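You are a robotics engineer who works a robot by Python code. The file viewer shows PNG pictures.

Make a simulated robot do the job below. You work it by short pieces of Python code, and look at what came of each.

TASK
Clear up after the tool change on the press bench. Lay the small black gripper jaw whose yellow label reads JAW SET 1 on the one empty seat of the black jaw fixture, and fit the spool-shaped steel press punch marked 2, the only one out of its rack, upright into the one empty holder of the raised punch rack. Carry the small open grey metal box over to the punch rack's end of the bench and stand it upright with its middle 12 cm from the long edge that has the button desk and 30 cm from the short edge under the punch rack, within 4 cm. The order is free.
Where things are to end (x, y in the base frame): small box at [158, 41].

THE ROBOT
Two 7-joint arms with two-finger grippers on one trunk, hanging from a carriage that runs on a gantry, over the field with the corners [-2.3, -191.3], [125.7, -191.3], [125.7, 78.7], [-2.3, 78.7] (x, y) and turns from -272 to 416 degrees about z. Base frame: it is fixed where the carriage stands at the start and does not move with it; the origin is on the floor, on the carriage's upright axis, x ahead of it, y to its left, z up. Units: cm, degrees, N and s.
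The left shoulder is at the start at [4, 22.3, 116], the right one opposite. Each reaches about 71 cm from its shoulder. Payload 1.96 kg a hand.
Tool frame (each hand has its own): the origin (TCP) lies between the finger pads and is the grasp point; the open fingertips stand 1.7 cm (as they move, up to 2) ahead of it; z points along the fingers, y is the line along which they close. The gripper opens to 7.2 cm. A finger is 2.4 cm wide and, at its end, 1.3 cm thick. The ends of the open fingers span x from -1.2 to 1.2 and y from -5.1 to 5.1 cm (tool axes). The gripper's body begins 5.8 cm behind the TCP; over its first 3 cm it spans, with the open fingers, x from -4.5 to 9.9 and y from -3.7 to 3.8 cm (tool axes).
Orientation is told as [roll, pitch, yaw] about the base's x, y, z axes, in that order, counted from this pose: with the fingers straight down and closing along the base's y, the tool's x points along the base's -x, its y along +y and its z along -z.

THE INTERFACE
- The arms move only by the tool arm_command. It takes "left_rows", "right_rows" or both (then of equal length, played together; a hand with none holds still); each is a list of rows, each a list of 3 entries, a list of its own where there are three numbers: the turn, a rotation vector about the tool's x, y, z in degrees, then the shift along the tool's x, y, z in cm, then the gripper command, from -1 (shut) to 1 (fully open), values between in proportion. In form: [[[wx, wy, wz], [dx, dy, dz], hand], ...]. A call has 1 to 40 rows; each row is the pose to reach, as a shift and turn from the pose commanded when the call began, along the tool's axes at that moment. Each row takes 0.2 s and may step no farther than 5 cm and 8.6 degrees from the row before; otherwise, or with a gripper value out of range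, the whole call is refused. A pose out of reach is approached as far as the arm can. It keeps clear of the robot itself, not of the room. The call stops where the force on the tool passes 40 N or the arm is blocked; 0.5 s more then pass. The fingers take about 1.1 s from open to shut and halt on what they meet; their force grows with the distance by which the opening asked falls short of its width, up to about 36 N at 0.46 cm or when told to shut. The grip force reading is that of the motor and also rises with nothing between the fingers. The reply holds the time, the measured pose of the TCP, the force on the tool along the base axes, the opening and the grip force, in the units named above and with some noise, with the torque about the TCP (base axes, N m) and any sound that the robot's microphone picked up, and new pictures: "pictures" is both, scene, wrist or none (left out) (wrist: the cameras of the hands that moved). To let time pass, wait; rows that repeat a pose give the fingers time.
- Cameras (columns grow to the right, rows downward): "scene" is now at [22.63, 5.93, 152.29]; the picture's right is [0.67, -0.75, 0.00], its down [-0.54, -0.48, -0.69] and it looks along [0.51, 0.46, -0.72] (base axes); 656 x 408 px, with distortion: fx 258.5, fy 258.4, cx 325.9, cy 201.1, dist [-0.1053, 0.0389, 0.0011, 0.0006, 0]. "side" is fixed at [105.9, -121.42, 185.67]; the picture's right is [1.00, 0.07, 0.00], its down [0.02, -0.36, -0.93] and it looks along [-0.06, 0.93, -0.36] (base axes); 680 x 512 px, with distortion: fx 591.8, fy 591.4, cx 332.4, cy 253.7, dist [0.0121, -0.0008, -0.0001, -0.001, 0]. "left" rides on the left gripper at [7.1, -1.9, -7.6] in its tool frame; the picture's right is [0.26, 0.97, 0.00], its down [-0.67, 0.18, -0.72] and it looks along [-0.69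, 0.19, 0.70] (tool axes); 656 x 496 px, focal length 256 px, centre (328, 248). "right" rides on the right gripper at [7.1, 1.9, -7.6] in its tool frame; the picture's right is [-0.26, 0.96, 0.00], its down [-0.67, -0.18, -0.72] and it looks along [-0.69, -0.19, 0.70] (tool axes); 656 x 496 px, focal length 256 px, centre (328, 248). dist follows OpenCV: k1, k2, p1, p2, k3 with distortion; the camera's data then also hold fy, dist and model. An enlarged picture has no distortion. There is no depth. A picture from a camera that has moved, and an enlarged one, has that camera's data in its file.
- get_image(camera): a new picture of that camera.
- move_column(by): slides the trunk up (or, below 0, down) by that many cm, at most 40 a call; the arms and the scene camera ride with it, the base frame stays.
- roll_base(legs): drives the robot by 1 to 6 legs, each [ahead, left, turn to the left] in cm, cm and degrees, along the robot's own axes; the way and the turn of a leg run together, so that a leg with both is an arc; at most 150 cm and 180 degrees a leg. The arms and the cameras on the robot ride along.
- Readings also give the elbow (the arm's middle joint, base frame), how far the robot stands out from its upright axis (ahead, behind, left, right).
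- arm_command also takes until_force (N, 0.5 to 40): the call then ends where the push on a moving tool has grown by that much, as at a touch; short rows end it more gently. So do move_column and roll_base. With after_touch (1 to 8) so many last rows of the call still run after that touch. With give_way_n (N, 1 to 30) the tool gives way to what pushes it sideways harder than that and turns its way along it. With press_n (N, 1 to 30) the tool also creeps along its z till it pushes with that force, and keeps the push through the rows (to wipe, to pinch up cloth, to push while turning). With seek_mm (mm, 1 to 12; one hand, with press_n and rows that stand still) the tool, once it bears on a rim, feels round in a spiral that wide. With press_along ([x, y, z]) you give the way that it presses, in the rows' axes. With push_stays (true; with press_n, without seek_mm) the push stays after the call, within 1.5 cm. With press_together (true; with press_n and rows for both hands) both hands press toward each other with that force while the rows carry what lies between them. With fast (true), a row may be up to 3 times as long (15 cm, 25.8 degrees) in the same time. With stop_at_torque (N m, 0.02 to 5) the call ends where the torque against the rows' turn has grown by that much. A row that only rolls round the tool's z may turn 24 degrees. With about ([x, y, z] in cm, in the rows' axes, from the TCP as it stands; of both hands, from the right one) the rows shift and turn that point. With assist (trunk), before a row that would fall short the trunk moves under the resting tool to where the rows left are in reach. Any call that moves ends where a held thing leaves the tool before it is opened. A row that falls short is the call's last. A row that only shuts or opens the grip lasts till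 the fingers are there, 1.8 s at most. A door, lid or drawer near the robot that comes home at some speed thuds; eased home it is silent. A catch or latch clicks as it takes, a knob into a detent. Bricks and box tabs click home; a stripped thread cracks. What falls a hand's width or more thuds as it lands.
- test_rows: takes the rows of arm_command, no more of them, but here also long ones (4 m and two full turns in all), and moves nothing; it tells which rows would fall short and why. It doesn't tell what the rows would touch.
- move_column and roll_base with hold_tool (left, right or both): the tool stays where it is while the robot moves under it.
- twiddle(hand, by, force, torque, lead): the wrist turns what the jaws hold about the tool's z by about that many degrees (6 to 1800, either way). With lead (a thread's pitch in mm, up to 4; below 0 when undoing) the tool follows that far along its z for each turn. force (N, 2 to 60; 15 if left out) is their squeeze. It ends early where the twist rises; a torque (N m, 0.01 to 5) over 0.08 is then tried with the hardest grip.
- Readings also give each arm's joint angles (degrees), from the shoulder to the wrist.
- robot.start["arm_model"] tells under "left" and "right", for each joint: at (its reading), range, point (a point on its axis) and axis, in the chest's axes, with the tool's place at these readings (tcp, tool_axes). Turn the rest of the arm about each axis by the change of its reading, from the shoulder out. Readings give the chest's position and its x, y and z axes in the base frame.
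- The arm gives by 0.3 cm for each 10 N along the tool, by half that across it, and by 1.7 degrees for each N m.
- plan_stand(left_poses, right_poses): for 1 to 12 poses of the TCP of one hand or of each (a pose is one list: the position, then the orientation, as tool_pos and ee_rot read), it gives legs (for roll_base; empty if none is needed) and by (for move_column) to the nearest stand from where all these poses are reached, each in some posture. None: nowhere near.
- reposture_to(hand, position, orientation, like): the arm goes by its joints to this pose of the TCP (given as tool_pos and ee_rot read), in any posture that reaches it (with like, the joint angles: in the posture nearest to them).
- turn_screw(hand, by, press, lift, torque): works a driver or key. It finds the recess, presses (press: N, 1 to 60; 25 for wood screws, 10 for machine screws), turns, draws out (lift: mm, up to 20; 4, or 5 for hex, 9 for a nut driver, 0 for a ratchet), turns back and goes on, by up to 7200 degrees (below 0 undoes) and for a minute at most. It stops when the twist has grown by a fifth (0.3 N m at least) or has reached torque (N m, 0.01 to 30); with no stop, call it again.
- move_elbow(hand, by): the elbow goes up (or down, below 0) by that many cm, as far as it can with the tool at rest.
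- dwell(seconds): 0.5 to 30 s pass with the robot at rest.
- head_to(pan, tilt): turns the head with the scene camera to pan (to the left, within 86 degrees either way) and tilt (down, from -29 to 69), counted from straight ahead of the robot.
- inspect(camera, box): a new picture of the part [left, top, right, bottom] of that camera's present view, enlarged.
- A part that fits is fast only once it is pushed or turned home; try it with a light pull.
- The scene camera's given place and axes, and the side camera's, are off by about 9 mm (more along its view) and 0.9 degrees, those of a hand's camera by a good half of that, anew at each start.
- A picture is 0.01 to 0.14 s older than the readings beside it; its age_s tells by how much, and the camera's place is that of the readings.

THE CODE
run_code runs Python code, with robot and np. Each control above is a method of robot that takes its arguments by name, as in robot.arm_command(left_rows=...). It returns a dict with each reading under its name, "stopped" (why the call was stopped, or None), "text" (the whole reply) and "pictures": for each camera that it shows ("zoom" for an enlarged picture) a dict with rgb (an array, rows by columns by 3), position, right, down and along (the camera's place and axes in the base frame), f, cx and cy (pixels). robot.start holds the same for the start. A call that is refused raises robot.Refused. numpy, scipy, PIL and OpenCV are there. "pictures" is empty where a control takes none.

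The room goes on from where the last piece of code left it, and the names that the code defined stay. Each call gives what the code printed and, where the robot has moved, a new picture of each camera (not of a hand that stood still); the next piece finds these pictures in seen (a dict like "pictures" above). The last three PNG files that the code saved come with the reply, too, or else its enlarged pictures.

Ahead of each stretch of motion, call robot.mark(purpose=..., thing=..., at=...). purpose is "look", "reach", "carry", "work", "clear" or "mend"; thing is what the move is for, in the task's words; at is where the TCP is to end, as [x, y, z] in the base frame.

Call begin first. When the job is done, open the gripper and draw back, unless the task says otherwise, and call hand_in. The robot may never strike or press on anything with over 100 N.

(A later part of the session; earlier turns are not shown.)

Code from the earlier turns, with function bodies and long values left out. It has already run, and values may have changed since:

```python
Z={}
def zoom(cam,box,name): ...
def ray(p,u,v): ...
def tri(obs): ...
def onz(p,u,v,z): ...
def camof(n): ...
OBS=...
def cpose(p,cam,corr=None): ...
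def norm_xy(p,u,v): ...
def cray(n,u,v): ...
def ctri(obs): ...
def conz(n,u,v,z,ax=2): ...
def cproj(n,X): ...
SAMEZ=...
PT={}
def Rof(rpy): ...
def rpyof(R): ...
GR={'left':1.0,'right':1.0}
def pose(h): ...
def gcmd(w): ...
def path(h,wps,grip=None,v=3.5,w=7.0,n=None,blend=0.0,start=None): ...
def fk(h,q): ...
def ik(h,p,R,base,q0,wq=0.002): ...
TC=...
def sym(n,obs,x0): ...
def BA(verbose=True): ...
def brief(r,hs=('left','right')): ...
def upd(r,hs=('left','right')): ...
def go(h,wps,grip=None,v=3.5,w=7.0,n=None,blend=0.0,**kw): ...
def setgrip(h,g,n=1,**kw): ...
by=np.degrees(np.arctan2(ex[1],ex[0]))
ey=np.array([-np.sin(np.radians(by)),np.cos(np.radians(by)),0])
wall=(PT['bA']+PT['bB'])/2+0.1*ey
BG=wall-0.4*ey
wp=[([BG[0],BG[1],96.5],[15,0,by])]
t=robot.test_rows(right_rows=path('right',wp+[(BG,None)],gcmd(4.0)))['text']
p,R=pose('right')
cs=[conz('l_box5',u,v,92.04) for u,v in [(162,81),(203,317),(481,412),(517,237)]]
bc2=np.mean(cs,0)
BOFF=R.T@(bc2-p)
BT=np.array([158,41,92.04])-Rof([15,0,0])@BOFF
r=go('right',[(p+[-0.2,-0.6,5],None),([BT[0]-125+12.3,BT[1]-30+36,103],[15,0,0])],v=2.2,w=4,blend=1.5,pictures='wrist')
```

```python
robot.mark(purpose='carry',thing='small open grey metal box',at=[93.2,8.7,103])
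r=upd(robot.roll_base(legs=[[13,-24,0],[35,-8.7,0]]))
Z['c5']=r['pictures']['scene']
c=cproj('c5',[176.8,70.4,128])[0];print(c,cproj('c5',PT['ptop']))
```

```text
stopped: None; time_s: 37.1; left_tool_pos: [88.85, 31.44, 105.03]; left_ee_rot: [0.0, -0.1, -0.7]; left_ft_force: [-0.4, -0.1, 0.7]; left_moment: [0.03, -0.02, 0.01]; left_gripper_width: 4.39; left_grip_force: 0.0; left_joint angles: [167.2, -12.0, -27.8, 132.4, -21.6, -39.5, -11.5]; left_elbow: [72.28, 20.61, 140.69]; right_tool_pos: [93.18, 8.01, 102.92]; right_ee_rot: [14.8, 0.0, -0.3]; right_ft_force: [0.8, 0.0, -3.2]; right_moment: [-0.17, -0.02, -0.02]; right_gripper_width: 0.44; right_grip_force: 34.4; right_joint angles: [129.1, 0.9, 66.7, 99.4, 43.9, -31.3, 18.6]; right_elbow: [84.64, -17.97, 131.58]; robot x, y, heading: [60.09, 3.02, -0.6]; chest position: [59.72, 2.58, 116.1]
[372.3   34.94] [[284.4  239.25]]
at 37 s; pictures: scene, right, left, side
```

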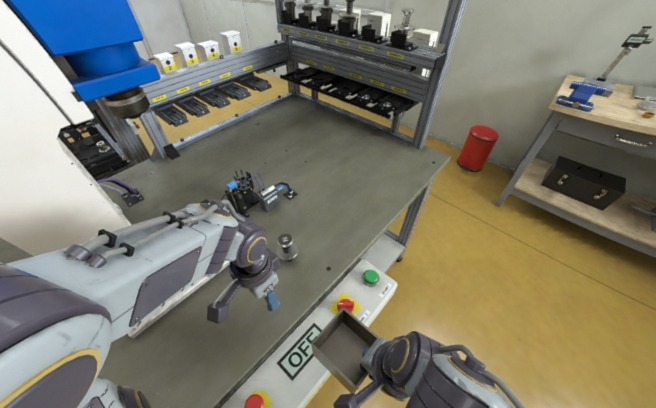

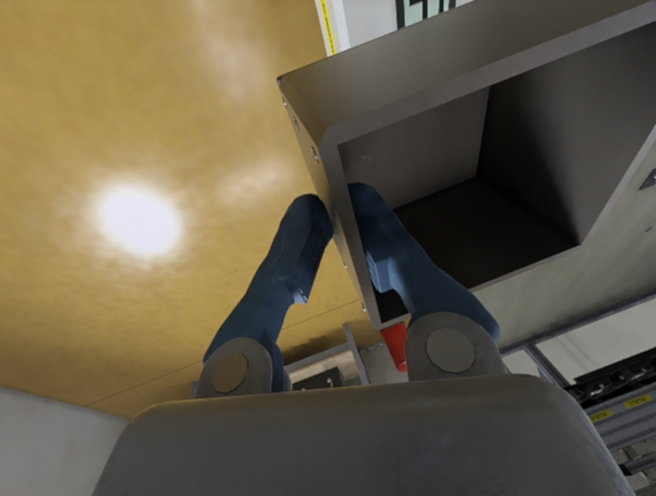

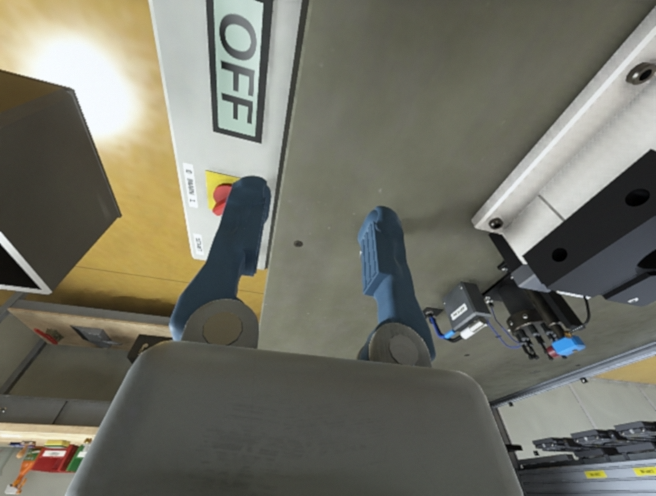

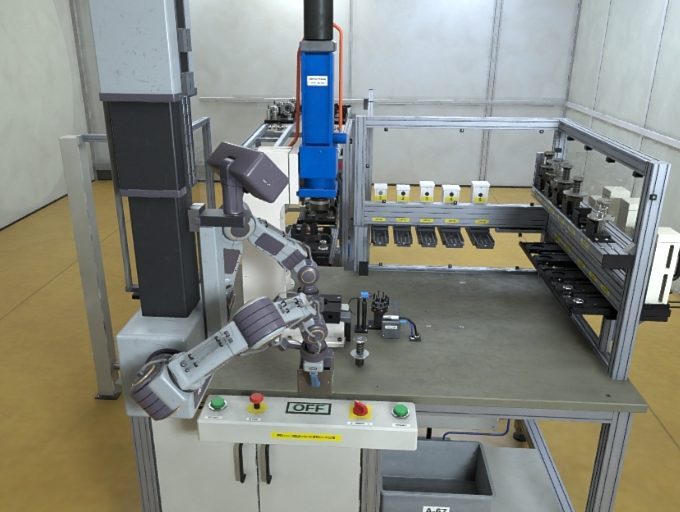

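```python
Z['l5']=seen['left']
zoom('scene',[255,222,340,278],'c_punch5')
zoom('scene',[335,2,425,58],'c_rack5')
zoom('side',[325,325,395,378],'s_punch5')
print({k:cproj('l5',PT[k])[0].round(1).tolist() for k in ['pb2','pb3','h1','h2','t2']})
print({k:cproj('c_punch5',PT[k])[0].round(1).tolist() for k in ['ptop','t2']})
print({k:cproj('c_rack5',PT[k])[0].round(1).tolist() for k in ['lab1','lab2']})
```

```text
c_punch5 {'position': array([ 82.46,   8.31, 152.26]), 'right': array([ 0.66, -0.75, -0.  ]), 'down': array([-0.55, -0.48, -0.69]), 'along': array([ 0.52,  0.45, -0.72]), 'f': 1857.6, 'cx': 535.9, 'cy': -150.4, 'age_s': 0.024, 'rgb': (412, 656, 3)}
c_rack5 {'position': array([ 82.46,   8.31, 152.26]), 'right': array([ 0.66, -0.75, -0.  ]), 'down': array([-0.55, -0.48, -0.69]), 'along': array([ 0.52,  0.45, -0.72]), 'f': 1642.6, 'cx': -37.2, 'cy': 1351.6, 'age_s': 0.024, 'rgb': (412, 656, 3)}
s_punch5 {'position': array([ 105.9 , -121.42,  185.67]), 'right': array([1.  , 0.07, 0.  ]), 'down': array([ 0.02, -0.36, -0.93]), 'along': array([-0.06,  0.93, -0.36]), 'f': 5729.7, 'cx': 72.6, 'cy': -691.0, 'age_s': 0.085, 'rgb': (513, 680, 3)}
{'pb2': [645.3, 73.1], 'pb3': [497.3, 224.6], 'h1': [639.4, 196.7], 'h2': [560.7, 254.8], 't2': [298.6, 243.5]}
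{'ptop': [236.2, 125.1], 't2': [551.3, 338.0]}
{'lab1': [418.4, 387.0], 'lab2': [225.0, 340.3]}
at 37 s; pictures: c_punch5.png, c_rack5.png, s_punch5.png
```

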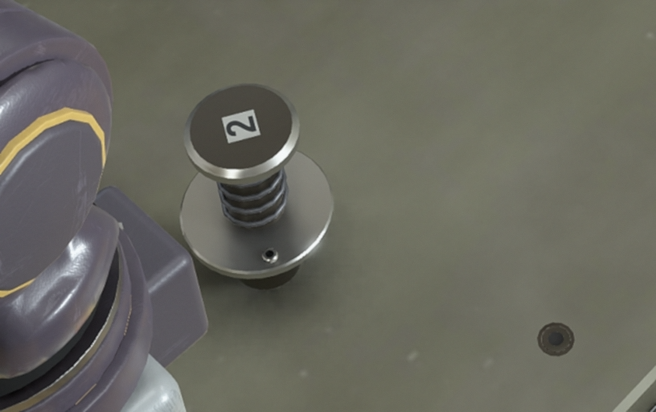

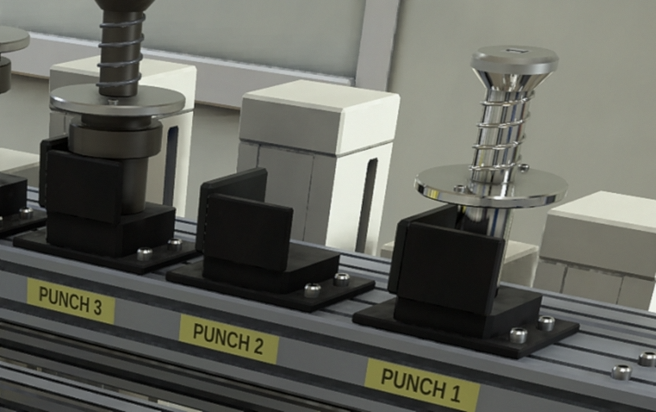

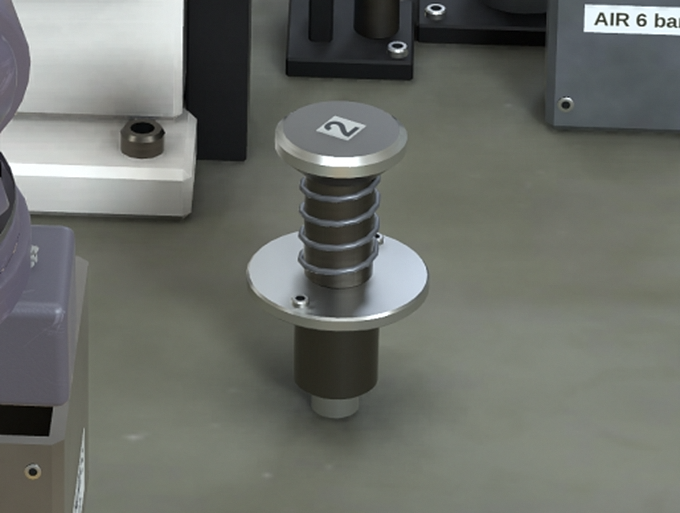

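```python
OBS['ptop'].append(('c_punch5',241,126));OBS['t2']+=[('c_punch5',556,339),('l5',298,243.5)]
OBS['pb2'].append(('l5',645,74));OBS['pb3'].append(('l5',497,224.5));OBS['h1'].append(('l5',638,197));OBS['h2'].append(('l5',559.5,255))
OBS['lab1'].append(('c_rack5',421,386));OBS['lab2'].append(('c_rack5',228,339))
OBS['hs2a']=[('c_rack2',303,206),('s_rack2',190,347),('c_rack5',312,287)]
OBS['hs1a']=[('c_rack2',505,237),('s_rack2',311,459),('c_rack5',519,332)]
OBS['hs1b']=[('c_rack2',524,228),('s_rack2',398,461),('c_rack5',547,320)]
OBS['p1top']=[('s_rack2',374,124),('c_rack5',516,51)]
OBS['w2a']=[('s_rack2',166,243),('c_rack5',291,207)]
OBS['w2b']=[('s_rack2',268,193),('c_rack5',263,168)]
SAMEZ.append(['hs2a','hs1a','hs1b'])
BA(['ptop','t2','t3','lab1','lab2','hs2a','hs1a','hs1b','p1top','w2a','w2b'])
hy=PT['p1top'][1]+PT['hs2a'][1]-PT['hs1a'][1]
print('hole',conz('s_rack2',206,298,hy,1),conz('s_rack2',180,297,hy,1))
py=PT['ptop'][1]
print('rim top/bot',[conz('s_punch',341,v,py-rr,1)[2] for v,rr in [(156,1.9),(166,2.15),(178,2.15)]])
print('flange',[conz('s_punch',338,v,py-rr,1)[2] for v,rr in [(317,2.85),(321,3),(331,3)]])
print('body bottom, pin bottom',[conz('s_punch',336,v,py-rr,1)[2] for v,rr in [(399,1.38),(418,.79)]])
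PG=PT['ptop']+[0,0,-0.5];RP=Rof([0,-40,22])
wp=[(PG-7*RP[:,2],RP),(PG,None)]
print(robot.test_rows(left_rows=path('left',wp,1.0))['text'])
```

```text
scene [-0.47  0.49 -0.33  0.29 -0.59 -0.75] [0.18 0.27 0.26 0.14 0.11 0.11]
side [ 0.36  0.14  0.01  0.28  0.1  -0.15] [0.36 0.36 0.22 0.1  0.1  0.04]
left [ 0.36  0.08 -0.04 -0.31  0.23 -0.24] [0.02 0.21 0.23 0.05 0.04 0.06]
right [-0.28  0.43  0.93 -0.13  0.22 -0.2 ] [0.03 0.22 0.26 0.13 0.11 0.13]
ptop [104.34  43.54  95.29] [0.14 0.11 0.3 ] [0.02 0.32 0.31 0.46]
t2 [110.08  32.82  84.83] [0.14 0.1  0.3 ] [0.38 0.26 0.23 0.24]
t3 [178.    32.96  84.84] [0.22 0.21 0.3 ] [0.8  0.48]
lab2 [173.39  70.31 123.87] [0.24 0.28 0.32] [0.37 0.23 0.1 ]
lab1 [173.42  57.3  123.87] [0.27 0.26 0.32] [0.12 0.12 0.11]
hs2a [175.07  66.14 126.87] [0.23 0.26 0.31] [0.5  0.17 0.21]
hs1a [175.1   53.13 126.87] [0.23 0.24 0.31] [0.59 0.03 0.48]
hs1b [178.11  53.12 126.88] [0.24 0.24 0.31] [0.53 0.09 0.5 ]
p1top [176.97  57.31 138.06] [0.25 0.28 0.31] [0.11 0.19]
w2a [174.06  67.47 130.57] [0.25 0.32 0.32] [0.33 0.59]
w2b [179.77  73.41 130.92] [0.27 0.35 0.33] [0.11 0.19]
pads [ 0.73  2.31 -1.9   0.73  2.76 -2.39  0.67  2.73  0.96]
hole [176.91  70.32 127.55] [175.93  70.32 127.57]
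rim top/bot [np.float64(95.27879446064921), np.float64(95.0541351511064), np.float64(94.61782963308542)]
flange [np.float64(89.91935887499672), np.float64(89.86015584954419), np.float64(89.49061005005551)]
body bottom, pin bottom [np.float64(85.97514891984143), np.float64(84.89603522550111)]
every row is in reach
at 37 s; pictures: scene, side
```

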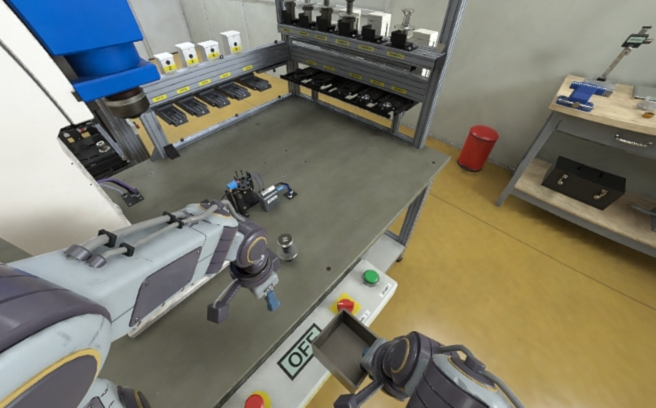

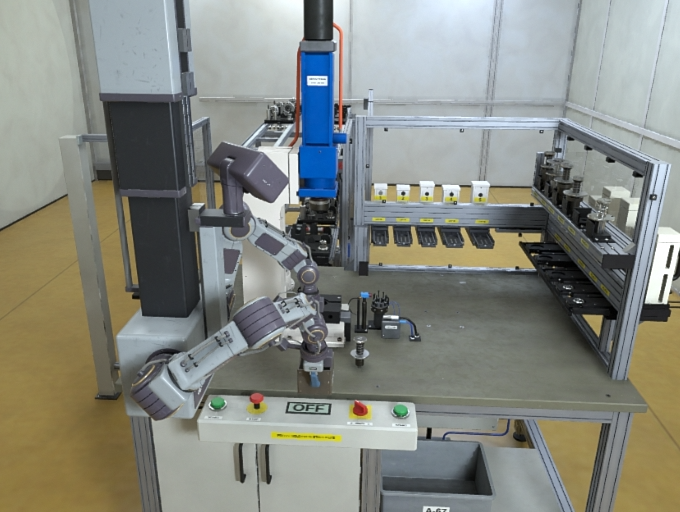

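```python
PG=PT['ptop']+[0,0,-0.42]
robot.mark(purpose='reach',thing='press punch 2',at=PG.round(1).tolist())
r=go('left',[(PG-6*RP[:,2],RP)],1.0,w=6,pictures='wrist');Z['l6']=r['pictures']['left']
c=cproj('l6',PT['ptop'])[0];print(c)
zoom('left',[int(c[0]-170),int(c[1]-190),int(c[0]+170),int(c[1]+67)],'l_punch6')
print(cproj('l_punch6',[PT['ptop'],PT['ptop']-[0,0,5.4],PT['ptop']-[0,0,10.4]]))
```

```text
stopped: None; time_s: 39.8; left_tool_pos: [100.9, 42.02, 99.6]; left_ee_rot: [0.0, -39.8, 22.1]; left_ft_force: [-0.1, 0.3, -0.6]; left_moment: [-0.01, 0.01, 0.01]; left_gripper_width: 7.2; left_grip_force: 0.0; left_joint angles: [146.5, 4.5, -31.4, 124.4, -15.0, 16.2, -0.4]; left_elbow: [80.46, 28.18, 136.3]; robot x, y, heading: [60.13, 3.0, -0.6]; chest position: [59.84, 2.49, 115.93]
[322.18 167.44]
Traceback (most recent call last):
  File "code33", line 6, in <module>
    zoom('left',[int(c[0]-170),int(c[1]-190),int(c[0]+170),int(c[1]+67)],'l_punch6')
    ~~~~^^^^^^^^^^^^^^^^^^^^^^^^^^^^^^^^^^^^^^^^^^^^^^^^^^^^^^^^^^^^^^^^^^^^^^^^^^^^
  File "code1", line 10, in zoom
    r=robot.inspect(camera=cam,box=box)
Refused: -22 is not a number from 0 to 496
at 40 s; pictures: scene, left, side
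```

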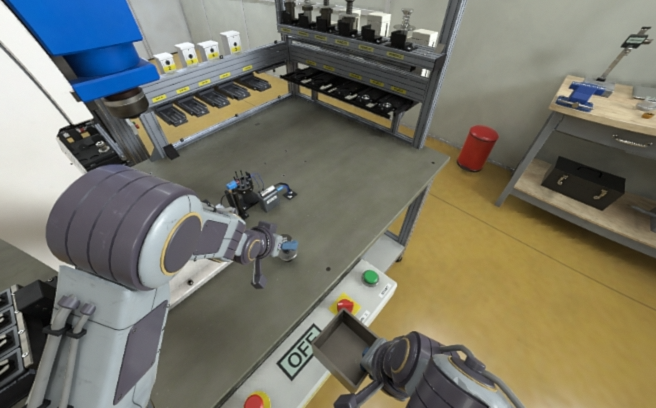

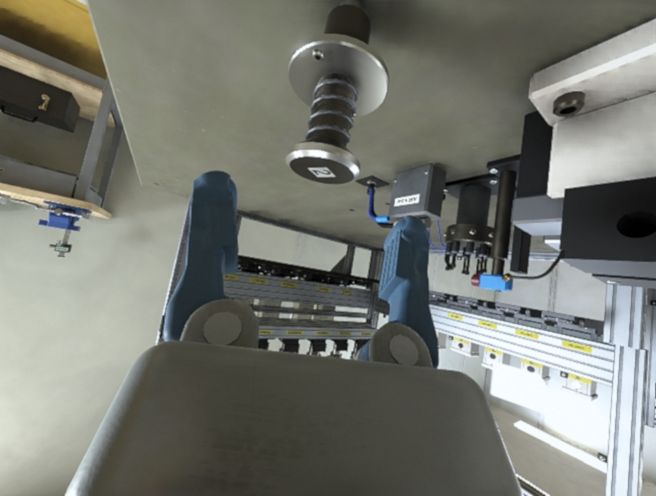

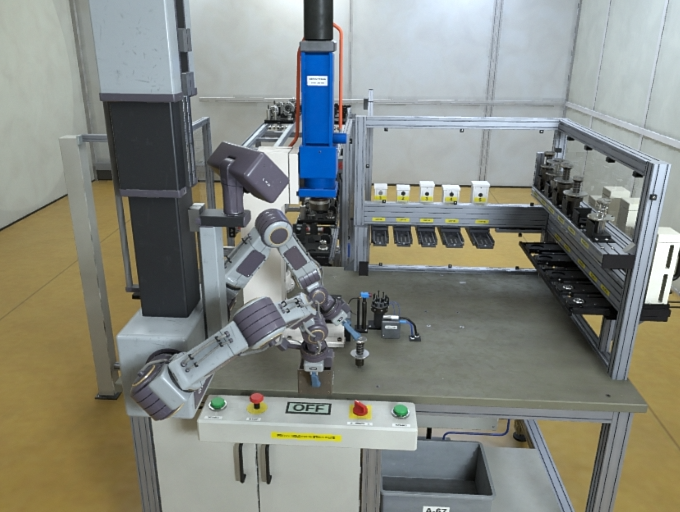

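```python
zoom('left',[200,0,464,200],'l_punch6')
print(cproj('l_punch6',[PT['ptop'],PT['ptop']-[0,0,5.4],PT['ptop']-[0,0,10.4]]))
print({k:cproj('l6',PT[k])[0].round(1).tolist() for k in ['pb3','h2']})
```

```text
l_punch6 {'position': array([ 92.15,  36.44, 101.04]), 'right': array([-0.55,  0.82, -0.17]), 'down': array([-0.01,  0.19,  0.98]), 'along': array([ 0.84,  0.54, -0.09]), 'f': 633.7, 'cx': 318.1, 'cy': 615.0, 'age_s': 0.027, 'rgb': (496, 656, 3)}
[[303.66 415.19]
 [342.78 198.85]
 [376.81  10.65]]
{'pb3': [571.7, 102.1], 'h2': [642.4, 219.9]}
at 40 s; pictures: l_punch6.png
```

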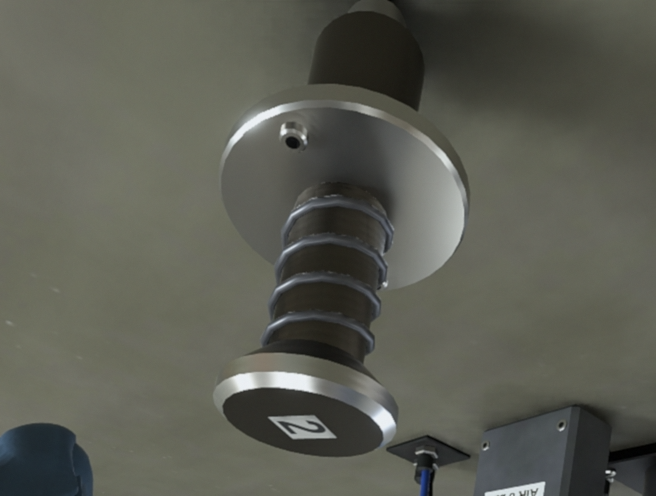

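```python
OBS['ptop'].append(('l_punch6',302,427))
OBS['pscr']=[('l_punch6',293,142),('c_punch5',269,255),('s_punch',301,299),('c_punch',348,259)]
zoom('left',[480,60,656,260],'l_press6')
zoom('left',[225,245,395,365],'l_rack6')
print({k:cproj('l_press6',PT[k])[0].round(1).tolist() for k in ['pb3','h2']})
print({k:cproj('l_rack6',PT[k])[0].round(1).tolist() for k in ['lab1','lab2','plug6']})
print(ctri(OBS['pscr']),ctri(OBS['ptop']))
```

```text
l_press6 {'position': array([ 92.15,  36.44, 101.04]), 'right': array([-0.55,  0.82, -0.17]), 'down': array([-0.01,  0.19,  0.98]), 'along': array([ 0.84,  0.54, -0.09]), 'f': 633.7, 'cx': -157.4, 'cy': 466.2, 'age_s': 0.027, 'rgb': (496, 656, 3)}
l_rack6 {'position': array([ 92.15,  36.44, 101.04]), 'right': array([-0.55,  0.82, -0.17]), 'down': array([-0.01,  0.19,  0.98]), 'along': array([ 0.84,  0.54, -0.09]), 'f': 986.1, 'cx': 397.5, 'cy': 28.0, 'age_s': 0.027, 'rgb': (496, 656, 3)}
{'pb3': [447.0, 104.3], 'h2': [622.3, 396.6]}
{'lab1': [-13.8, 344.6], 'lab2': [145.4, 347.3], 'plug6': [41.5, 93.4]}
(array([103.21,  41.48,  90.14]), array([0.27, 0.12, 0.06, 0.11])) (array([104.33,  43.52,  95.37]), array([0.06, 0.08, 0.04, 0.07, 0.2 ]))
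at 40 s; pictures: l_press6.png, l_rack6.png
```

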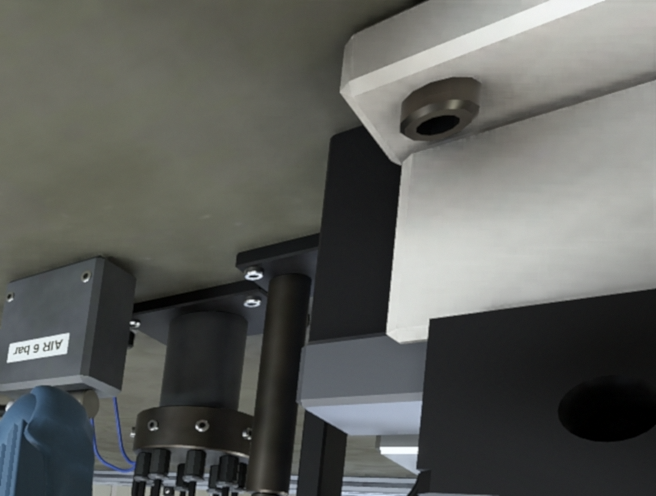

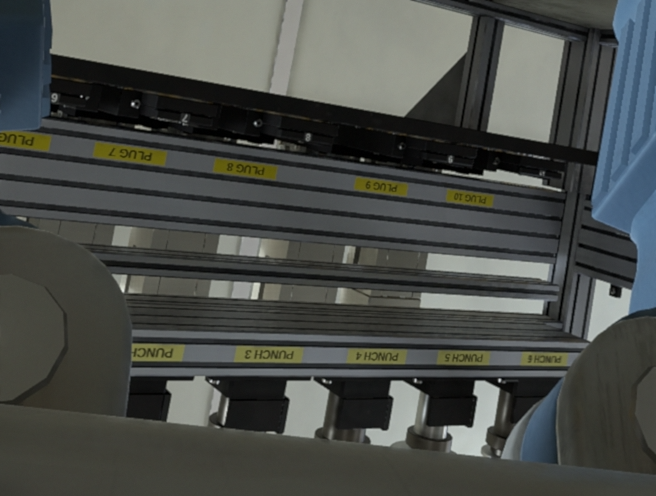

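```python
OBS['pb3'].append(('l_press6',438,125));OBS['h2'].append(('l_press6',608,409));OBS['lab2'].append(('l_rack6',145,352.5))
BA(['ptop','pscr','pb3','h2','t2','t3','lab1','lab2','hs2a','hs1a','hs1b','p1top','w2a','w2b'])
print(ctri(OBS['pscr']),ctri(OBS['ptop']))
p,R=pose('left');print('head in tool',R.T@(PT['ptop']+[0,0,-.42]-p))
for n in ['l_punch6']:
    Z[n+'T']=dict(Z[n]);Z[n+'T'].update(TC['left'])
dist=np.linalg.norm(PT['ptop']-cray('l_punch6',302,427)[0]);o,d=cray('l_punch6T',302,427);print('by the fingers',o+d*dist+R.T@np.array([0,0,-.42]))
print('cam in tool',R.T@(Z['l_punch6']['position']-p))
```

```text
scene [-0.51  0.38 -0.78  0.36 -0.63 -0.71] [0.16 0.2  0.14 0.12 0.1  0.08]
side [ 0.18 -0.02 -0.09  0.36  0.09 -0.18] [0.34 0.31 0.18 0.09 0.09 0.04]
left [ 0.38  0.29 -0.5  -0.32  0.23 -0.25] [0.02 0.09 0.07 0.05 0.04 0.05]
right [-0.29  0.55  0.53 -0.24  0.21 -0.21] [0.03 0.15 0.16 0.11 0.11 0.13]
ptop [104.14  43.48  95.77] [0.09 0.08 0.1 ] [0.19 0.3  0.88 0.51 0.72]
t2 [109.88  32.79  85.31] [0.11 0.1  0.12] [0.36 0.16 0.3  0.23]
t3 [177.76  32.99  85.32] [0.19 0.21 0.13] [1.11 0.63]
pb3 [97.05 57.05 87.99] [0.07 0.1  0.11] [0.64 0.28 0.5  1.21 0.61 1.66]
h2 [93.82 57.34 96.03] [0.06 0.1  0.11] [0.73 0.32 0.37 0.35 0.3  0.19]
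lab2 [173.07  70.15 124.44] [0.16 0.16 0.11] [0.36 0.14 0.16 1.04]
lab1 [173.09  57.14 124.43] [0.21 0.2  0.11] [0.22 0.3  0.26]
hs2a [174.77  66.   127.41] [0.17 0.21 0.11] [0.62 0.11 0.33]
hs1a [174.79  52.99 127.4 ] [0.17 0.19 0.11] [0.67 0.05 0.49]
hs1b [177.8   52.98 127.41] [0.17 0.19 0.11] [0.63 0.05 0.51]
p1top [176.65  57.15 138.58] [0.18 0.23 0.12] [0.1  0.17]
w2a [173.75  67.3  131.11] [0.19 0.26 0.13] [0.32 0.58]
w2b [179.44  73.23 131.48] [0.21 0.29 0.14] [0.12 0.22]
pscr [102.98  41.41  90.56] [0.09 0.07 0.1 ] [0.04 0.49 0.3  0.25]
pads [ 0.75  2.37 -2.22  0.75  2.84 -2.62  0.68  2.8   0.72]
(array([102.97,  41.41,  90.54]), array([0.01, 0.04, 0.03, 0.02])) (array([104.14,  43.49,  95.77]), array([0.01, 0.04, 0.07, 0.06, 0.05]))
head in tool [-0.    0.14  5.54]
by the fingers [0.21 0.1  5.6 ]
cam in tool [ 6.92 -1.88 -7.64]
at 40 s; pictures: none, as the robot has not moved
```

```python
PG=p+R@np.array([0.08,0.12,5.85]);print(PG)
robot.mark(purpose='reach',thing='press punch 2',at=PG.round(1).tolist())
r=go('left',[(PG,RP)],v=1.8,pictures='wrist')
zoom('left',[180,60,470,300],'l_punch7')
zoom('side',[325,315,395,373],'s_punch7')
```

```text
[104.27  43.52  95.05]
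stopped: None; time_s: 41.5; left_tool_pos: [104.24, 43.51, 95.0]; left_ee_rot: [0.0, -40.2, 22.0]; left_ft_force: [0.5, -0.3, -0.6]; left_moment: [-0.01, 0.01, 0.02]; left_gripper_width: 7.2; left_grip_force: 0.0; left_joint angles: [134.0, 9.3, -28.1, 112.7, -13.5, 18.6, 1.9]; left_elbow: [84.18, 30.17, 131.93]; robot x, y, heading: [60.13, 3.0, -0.6]; chest position: [59.84, 2.49, 115.93]
l_punch7 {'position': array([95.59, 38.06, 96.21]), 'right': array([-0.55,  0.82, -0.17]), 'down': array([-0.02,  0.19,  0.98]), 'along': array([ 0.84,  0.54, -0.09]), 'f': 528.1, 'cx': 334.2, 'cy': 388.5, 'age_s': 0.028, 'rgb': (496, 656, 3)}
s_punch7 {'position': array([ 105.9 , -121.42,  185.67]), 'right': array([1.  , 0.07, 0.  ]), 'down': array([ 0.02, -0.36, -0.93]), 'along': array([-0.06,  0.93, -0.36]), 'f': 5236.1, 'cx': 95.6, 'cy': -543.1, 'age_s': 0.075, 'rgb': (513, 680, 3)}
at 41 s; pictures: scene, left, side, l_punch7.png, s_punch7.png
```

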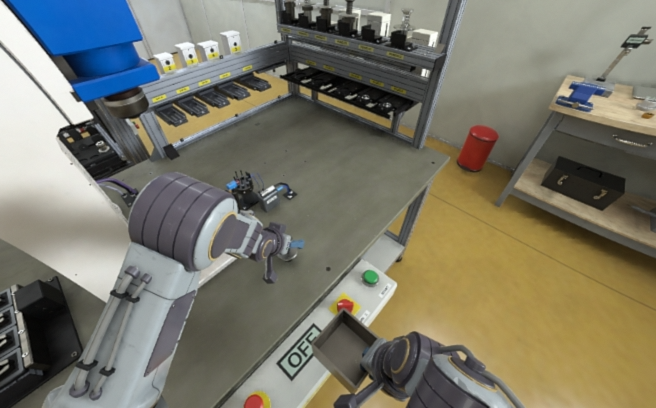

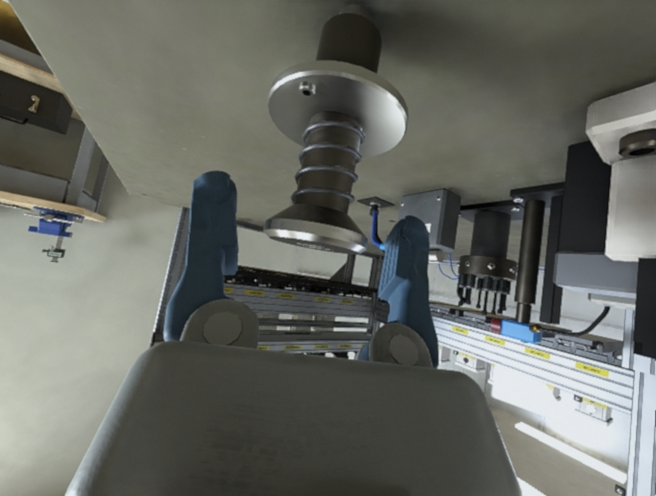

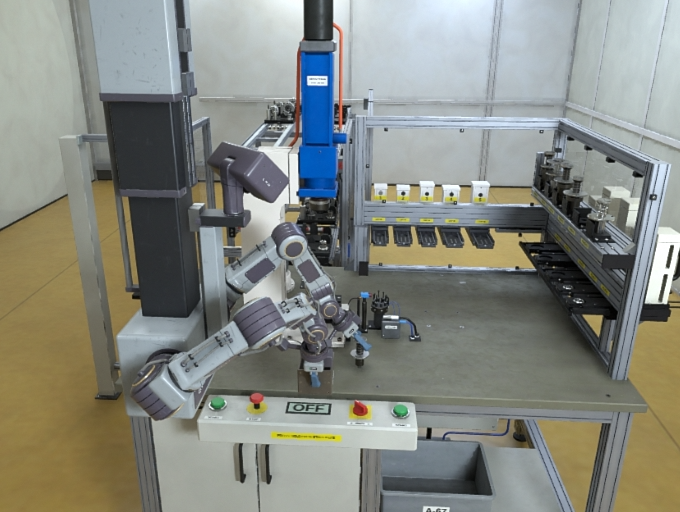

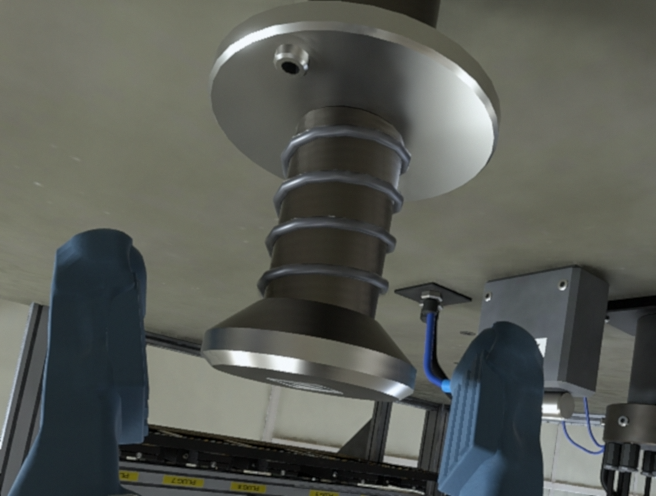

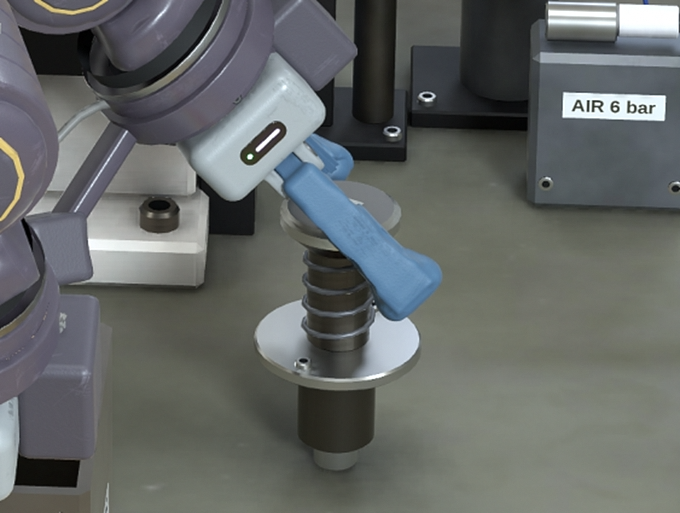

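```python
Z['l_punch7T']=dict(Z['l_punch7']);Z['l_punch7T'].update(TC['left'])
o,d1=cray('l_punch7T',202,346);o,d2=cray('l_punch7T',416,378);dm=(d1+d2)/np.linalg.norm(d1+d2)
hc=o+dm*2.15/np.sin(np.arccos(d1@d2)/2);print('head centre in tool',hc)
if abs(hc[1])<0.2 and abs(hc[0])<0.4:
    robot.mark(purpose='reach',thing='press punch 2',at=PG.round(1).tolist())
    r=upd(robot.arm_command(left_rows=[[[0,0,0],[0,0,0],gcmd(w)] for w in (6.2,5.3,4.7,4.3,3.9,3.4,3.4)],pictures='wrist'),('left',));GR['left']=gcmd(3.4)
    zoom('left',[180,0,510,280],'l_punch8')
    zoom('side',[325,315,395,373],'s_punch8')
```

```text
head centre in tool [ 0.15 -0.07 -0.32]
stopped: None; time_s: 44.2; left_tool_pos: [104.27, 43.46, 94.95]; left_ee_rot: [0.0, -40.2, 22.0]; left_ft_force: [0.5, -0.4, 0.1]; left_mean force: [0.21, 0.24, -0.06]; left_moment: [0.0, -0.08, 0.0]; left_gripper_width: 4.09; left_grip_force: 32.7; left_joint angles: [133.9, 9.3, -28.0, 112.6, -13.5, 18.8, 2.0]; left_elbow: [84.58, 29.97, 131.92]; robot x, y, heading: [60.13, 3.0, -0.6]; chest position: [59.83, 2.46, 115.93]
l_punch8 {'position': array([95.56, 38.12, 96.15]), 'right': array([-0.55,  0.82, -0.17]), 'down': array([-0.02,  0.19,  0.98]), 'along': array([ 0.84,  0.54, -0.09]), 'f': 452.7, 'cx': 297.9, 'cy': 439.3, 'age_s': 0.03, 'rgb': (496, 656, 3)}
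s_punch8 {'position': array([ 105.9 , -121.42,  185.67]), 'right': array([1.  , 0.07, 0.  ]), 'down': array([ 0.02, -0.36, -0.93]), 'along': array([-0.06,  0.93, -0.36]), 'f': 5236.1, 'cx': 95.6, 'cy': -543.1, 'age_s': 0.11, 'rgb': (513, 680, 3)}
at 44 s; pictures: scene, left, side, l_punch8.png, s_punch8.png
```

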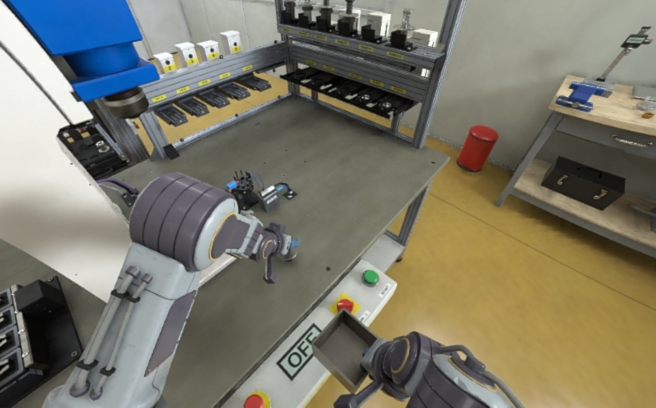

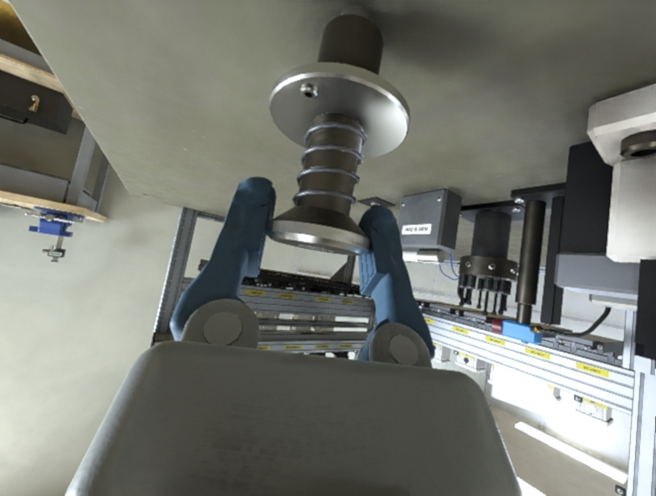

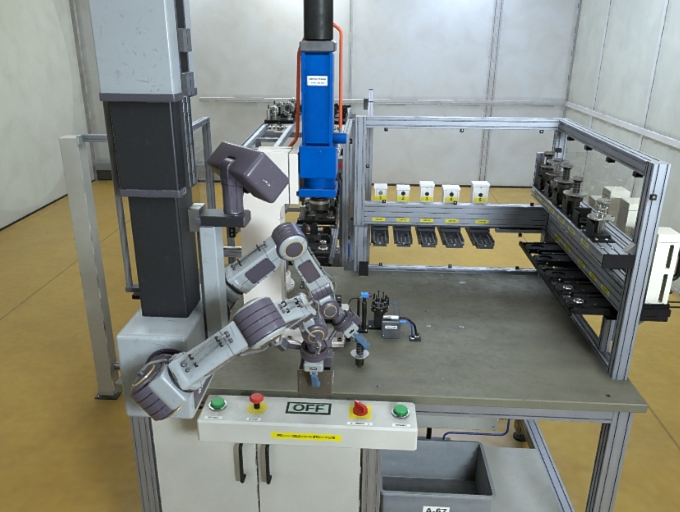

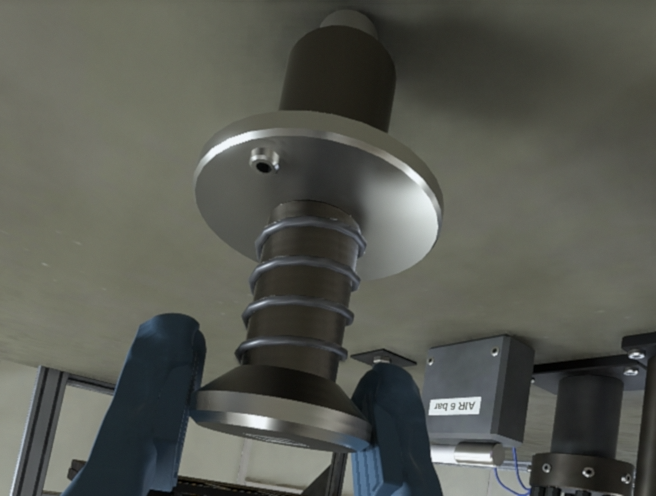

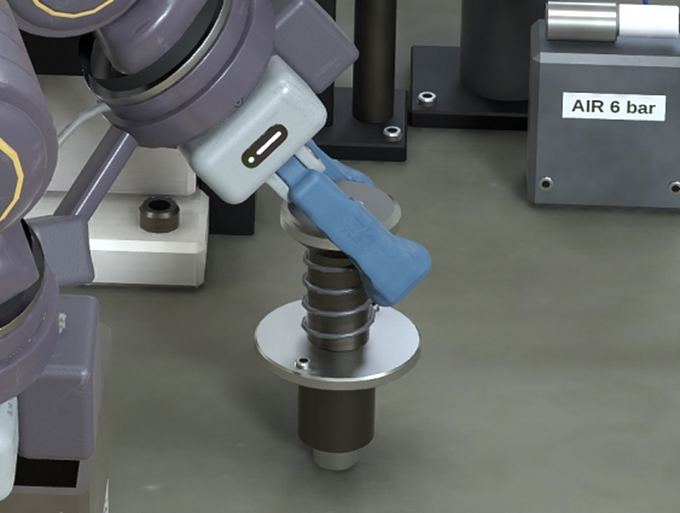

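```python
p,R=pose('left');PGR=(p.copy(),R.copy());POFF=R.T@(np.r_[PT['ptop'][:2],85.33]-p);print('pin tip in tool',POFF)
wp=[([p[0],p[1],129.0],RP)]
t=robot.test_rows(left_rows=path('left',wp,v=3))['text'];print(t)
if t.startswith('every'):
    robot.mark(purpose='carry',thing='press punch 2',at=[176.7,70.2,136.7])
    r=go('left',wp,v=3)
    if not r['stopped']:
        r=upd(robot.move_column(by=14))
    zoom('left',[180,0,510,280],'l_punch9')
```

```text
pin tip in tool [6.3  0.07 7.27]
every row is in reach
stopped: None; time_s: 47.6; left_tool_pos: [104.26, 43.49, 129.11]; left_ee_rot: [0.1, -40.1, 22.0]; left_ft_force: [0.2, 0.0, -5.3]; left_moment: [0.01, -0.02, 0.01]; left_gripper_width: 4.09; left_grip_force: 32.8; left_joint angles: [168.7, -3.8, -41.3, 86.1, -27.2, -43.9, 12.5]; left_elbow: [71.34, 24.73, 141.09]; robot x, y, heading: [60.13, 3.0, -0.6]; chest position: [59.81, 2.46, 115.95]
stopped: None; time_s: 49.7; left_tool_pos: [104.17, 43.48, 143.07]; left_ee_rot: [0.1, -40.1, 22.0]; left_ft_force: [-0.4, -0.6, -6.9]; left_moment: [0.04, -0.01, 0.01]; left_gripper_width: 4.09; left_grip_force: 32.4; left_joint angles: [168.7, -3.9, -41.4, 86.3, -27.3, -43.7, 12.6]; left_elbow: [71.29, 24.76, 155.2]; right_tool_pos: [93.15, 8.01, 116.75]; right_ee_rot: [14.7, -0.1, -0.3]; right_ft_force: [-0.9, 0.3, -3.7]; right_moment: [-0.18, 0.02, 0.0]; right_gripper_width: 0.44; right_grip_force: 34.6; right_joint angles: [129.1, 0.7, 66.5, 99.4, 43.6, -31.2, 18.8]; right_elbow: [84.6, -17.54, 145.6]; robot x, y, heading: [60.13, 3.0, -0.6]; chest position: [59.9, 2.58, 129.96]
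l_punch9 {'position': array([ 95.48,  37.91, 144.39]), 'right': array([-0.55,  0.82, -0.17]), 'down': array([-0.02,  0.19,  0.98]), 'along': array([ 0.84,  0.54, -0.09]), 'f': 452.7, 'cx': 297.9, 'cy': 439.3, 'age_s': 0.027, 'rgb': (496, 656, 3)}
at 50 s; pictures: scene, right, left, side, l_punch9.png
```

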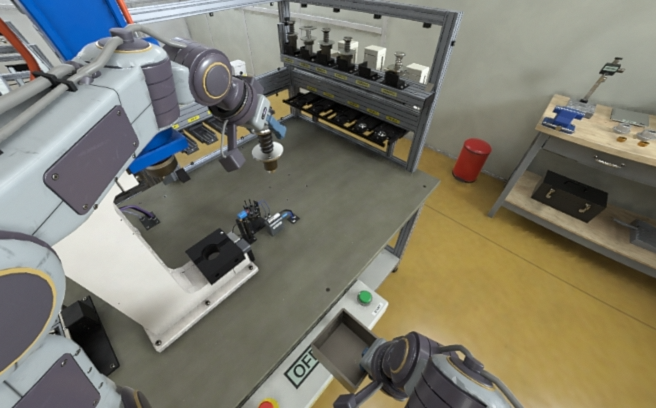

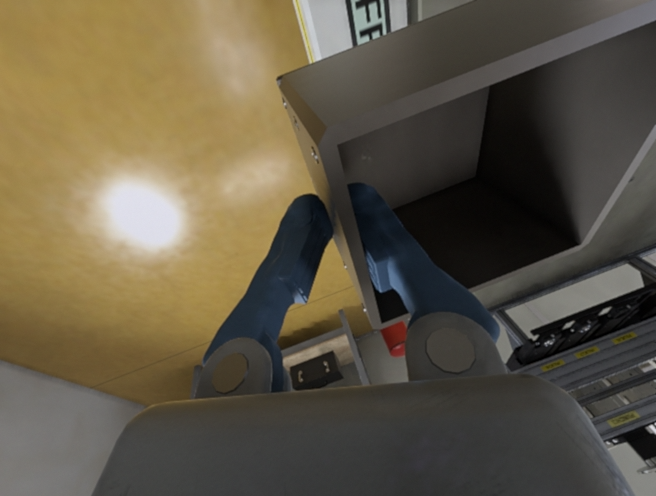

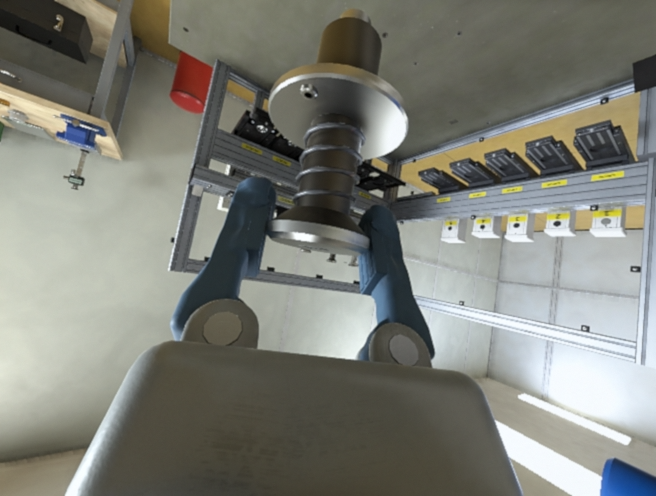

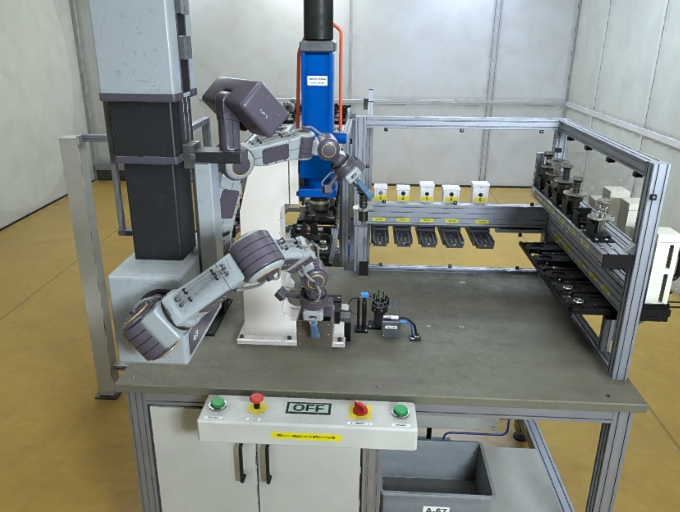

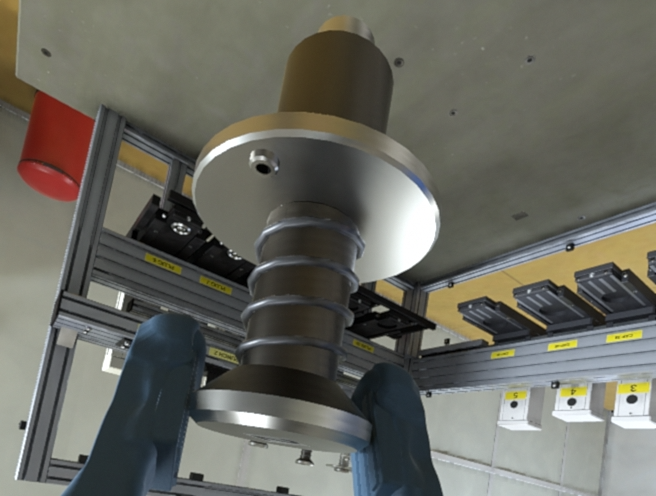

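```python
Z['c9']=seen['scene']
zoom('scene',[340,45,420,95],'c_rack9')
robot.mark(purpose='carry',thing='press punch 2 and small open grey metal box',at=[168.8,70.2,143])
r=upd(robot.roll_base(legs=[[64.4,27.4,0]]))
Z['c10']=r['pictures']['scene']
H0=np.array([176.6,70.15,128.1]);c=cproj('c10',H0)[0];print(c)
zoom('scene',[int(c[0]-70),int(c[1]-50),int(c[0]+70),int(c[1]+38)],'c_rack10')
zoom('side',[530,165,630,240],'s_rack10')
```

```text
c_rack9 {'position': array([ 82.53,   8.26, 166.28]), 'right': array([ 0.66, -0.75,  0.  ]), 'down': array([-0.55, -0.48, -0.69]), 'along': array([ 0.52,  0.45, -0.72]), 'f': 1907.0, 'cx': -88.9, 'cy': 1209.6, 'age_s': 0.045, 'rgb': (412, 656, 3)}
stopped: None; time_s: 53.6; left_tool_pos: [168.74, 69.5, 143.2]; left_ee_rot: [0.1, -40.2, 21.4]; left_ft_force: [-0.4, 0.0, -5.7]; left_moment: [0.01, -0.02, -0.01]; left_gripper_width: 4.09; left_grip_force: 33.0; left_joint angles: [168.7, -3.9, -41.4, 86.2, -27.3, -43.9, 12.6]; left_elbow: [135.4, 51.43, 155.3]; right_tool_pos: [157.4, 34.22, 116.97]; right_ee_rot: [14.8, -0.1, -1.0]; right_ft_force: [-0.3, 0.5, -3.3]; right_moment: [-0.17, 0.0, -0.02]; right_gripper_width: 0.44; right_grip_force: 35.0; right_joint angles: [129.2, 0.9, 66.6, 99.5, 43.7, -31.3, 18.7]; right_elbow: [148.34, 8.44, 145.5]; robot x, y, heading: [123.9, 29.1, -1.1]; chest position: [123.9, 29.19, 130.0]
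[298.97 170.96]
c_rack10 {'position': array([146.67,  34.56, 166.26]), 'right': array([ 0.65, -0.76, -0.  ]), 'down': array([-0.55, -0.47, -0.69]), 'along': array([ 0.52,  0.45, -0.72]), 'f': 1178.1, 'cx': 459.8, 'cy': 379.8, 'age_s': 0.034, 'rgb': (412, 656, 3)}
s_rack10 {'position': array([ 105.9 , -121.42,  185.67]), 'right': array([1.  , 0.07, 0.  ]), 'down': array([ 0.02, -0.36, -0.93]), 'along': array([-0.06,  0.93, -0.36]), 'f': 4036.1, 'cx': -1346.7, 'cy': 605.4, 'age_s': 0.063, 'rgb': (513, 680, 3)}
at 54 s; pictures: scene, right, left, side, c_rack9.png, c_rack10.png, s_rack10.png
```

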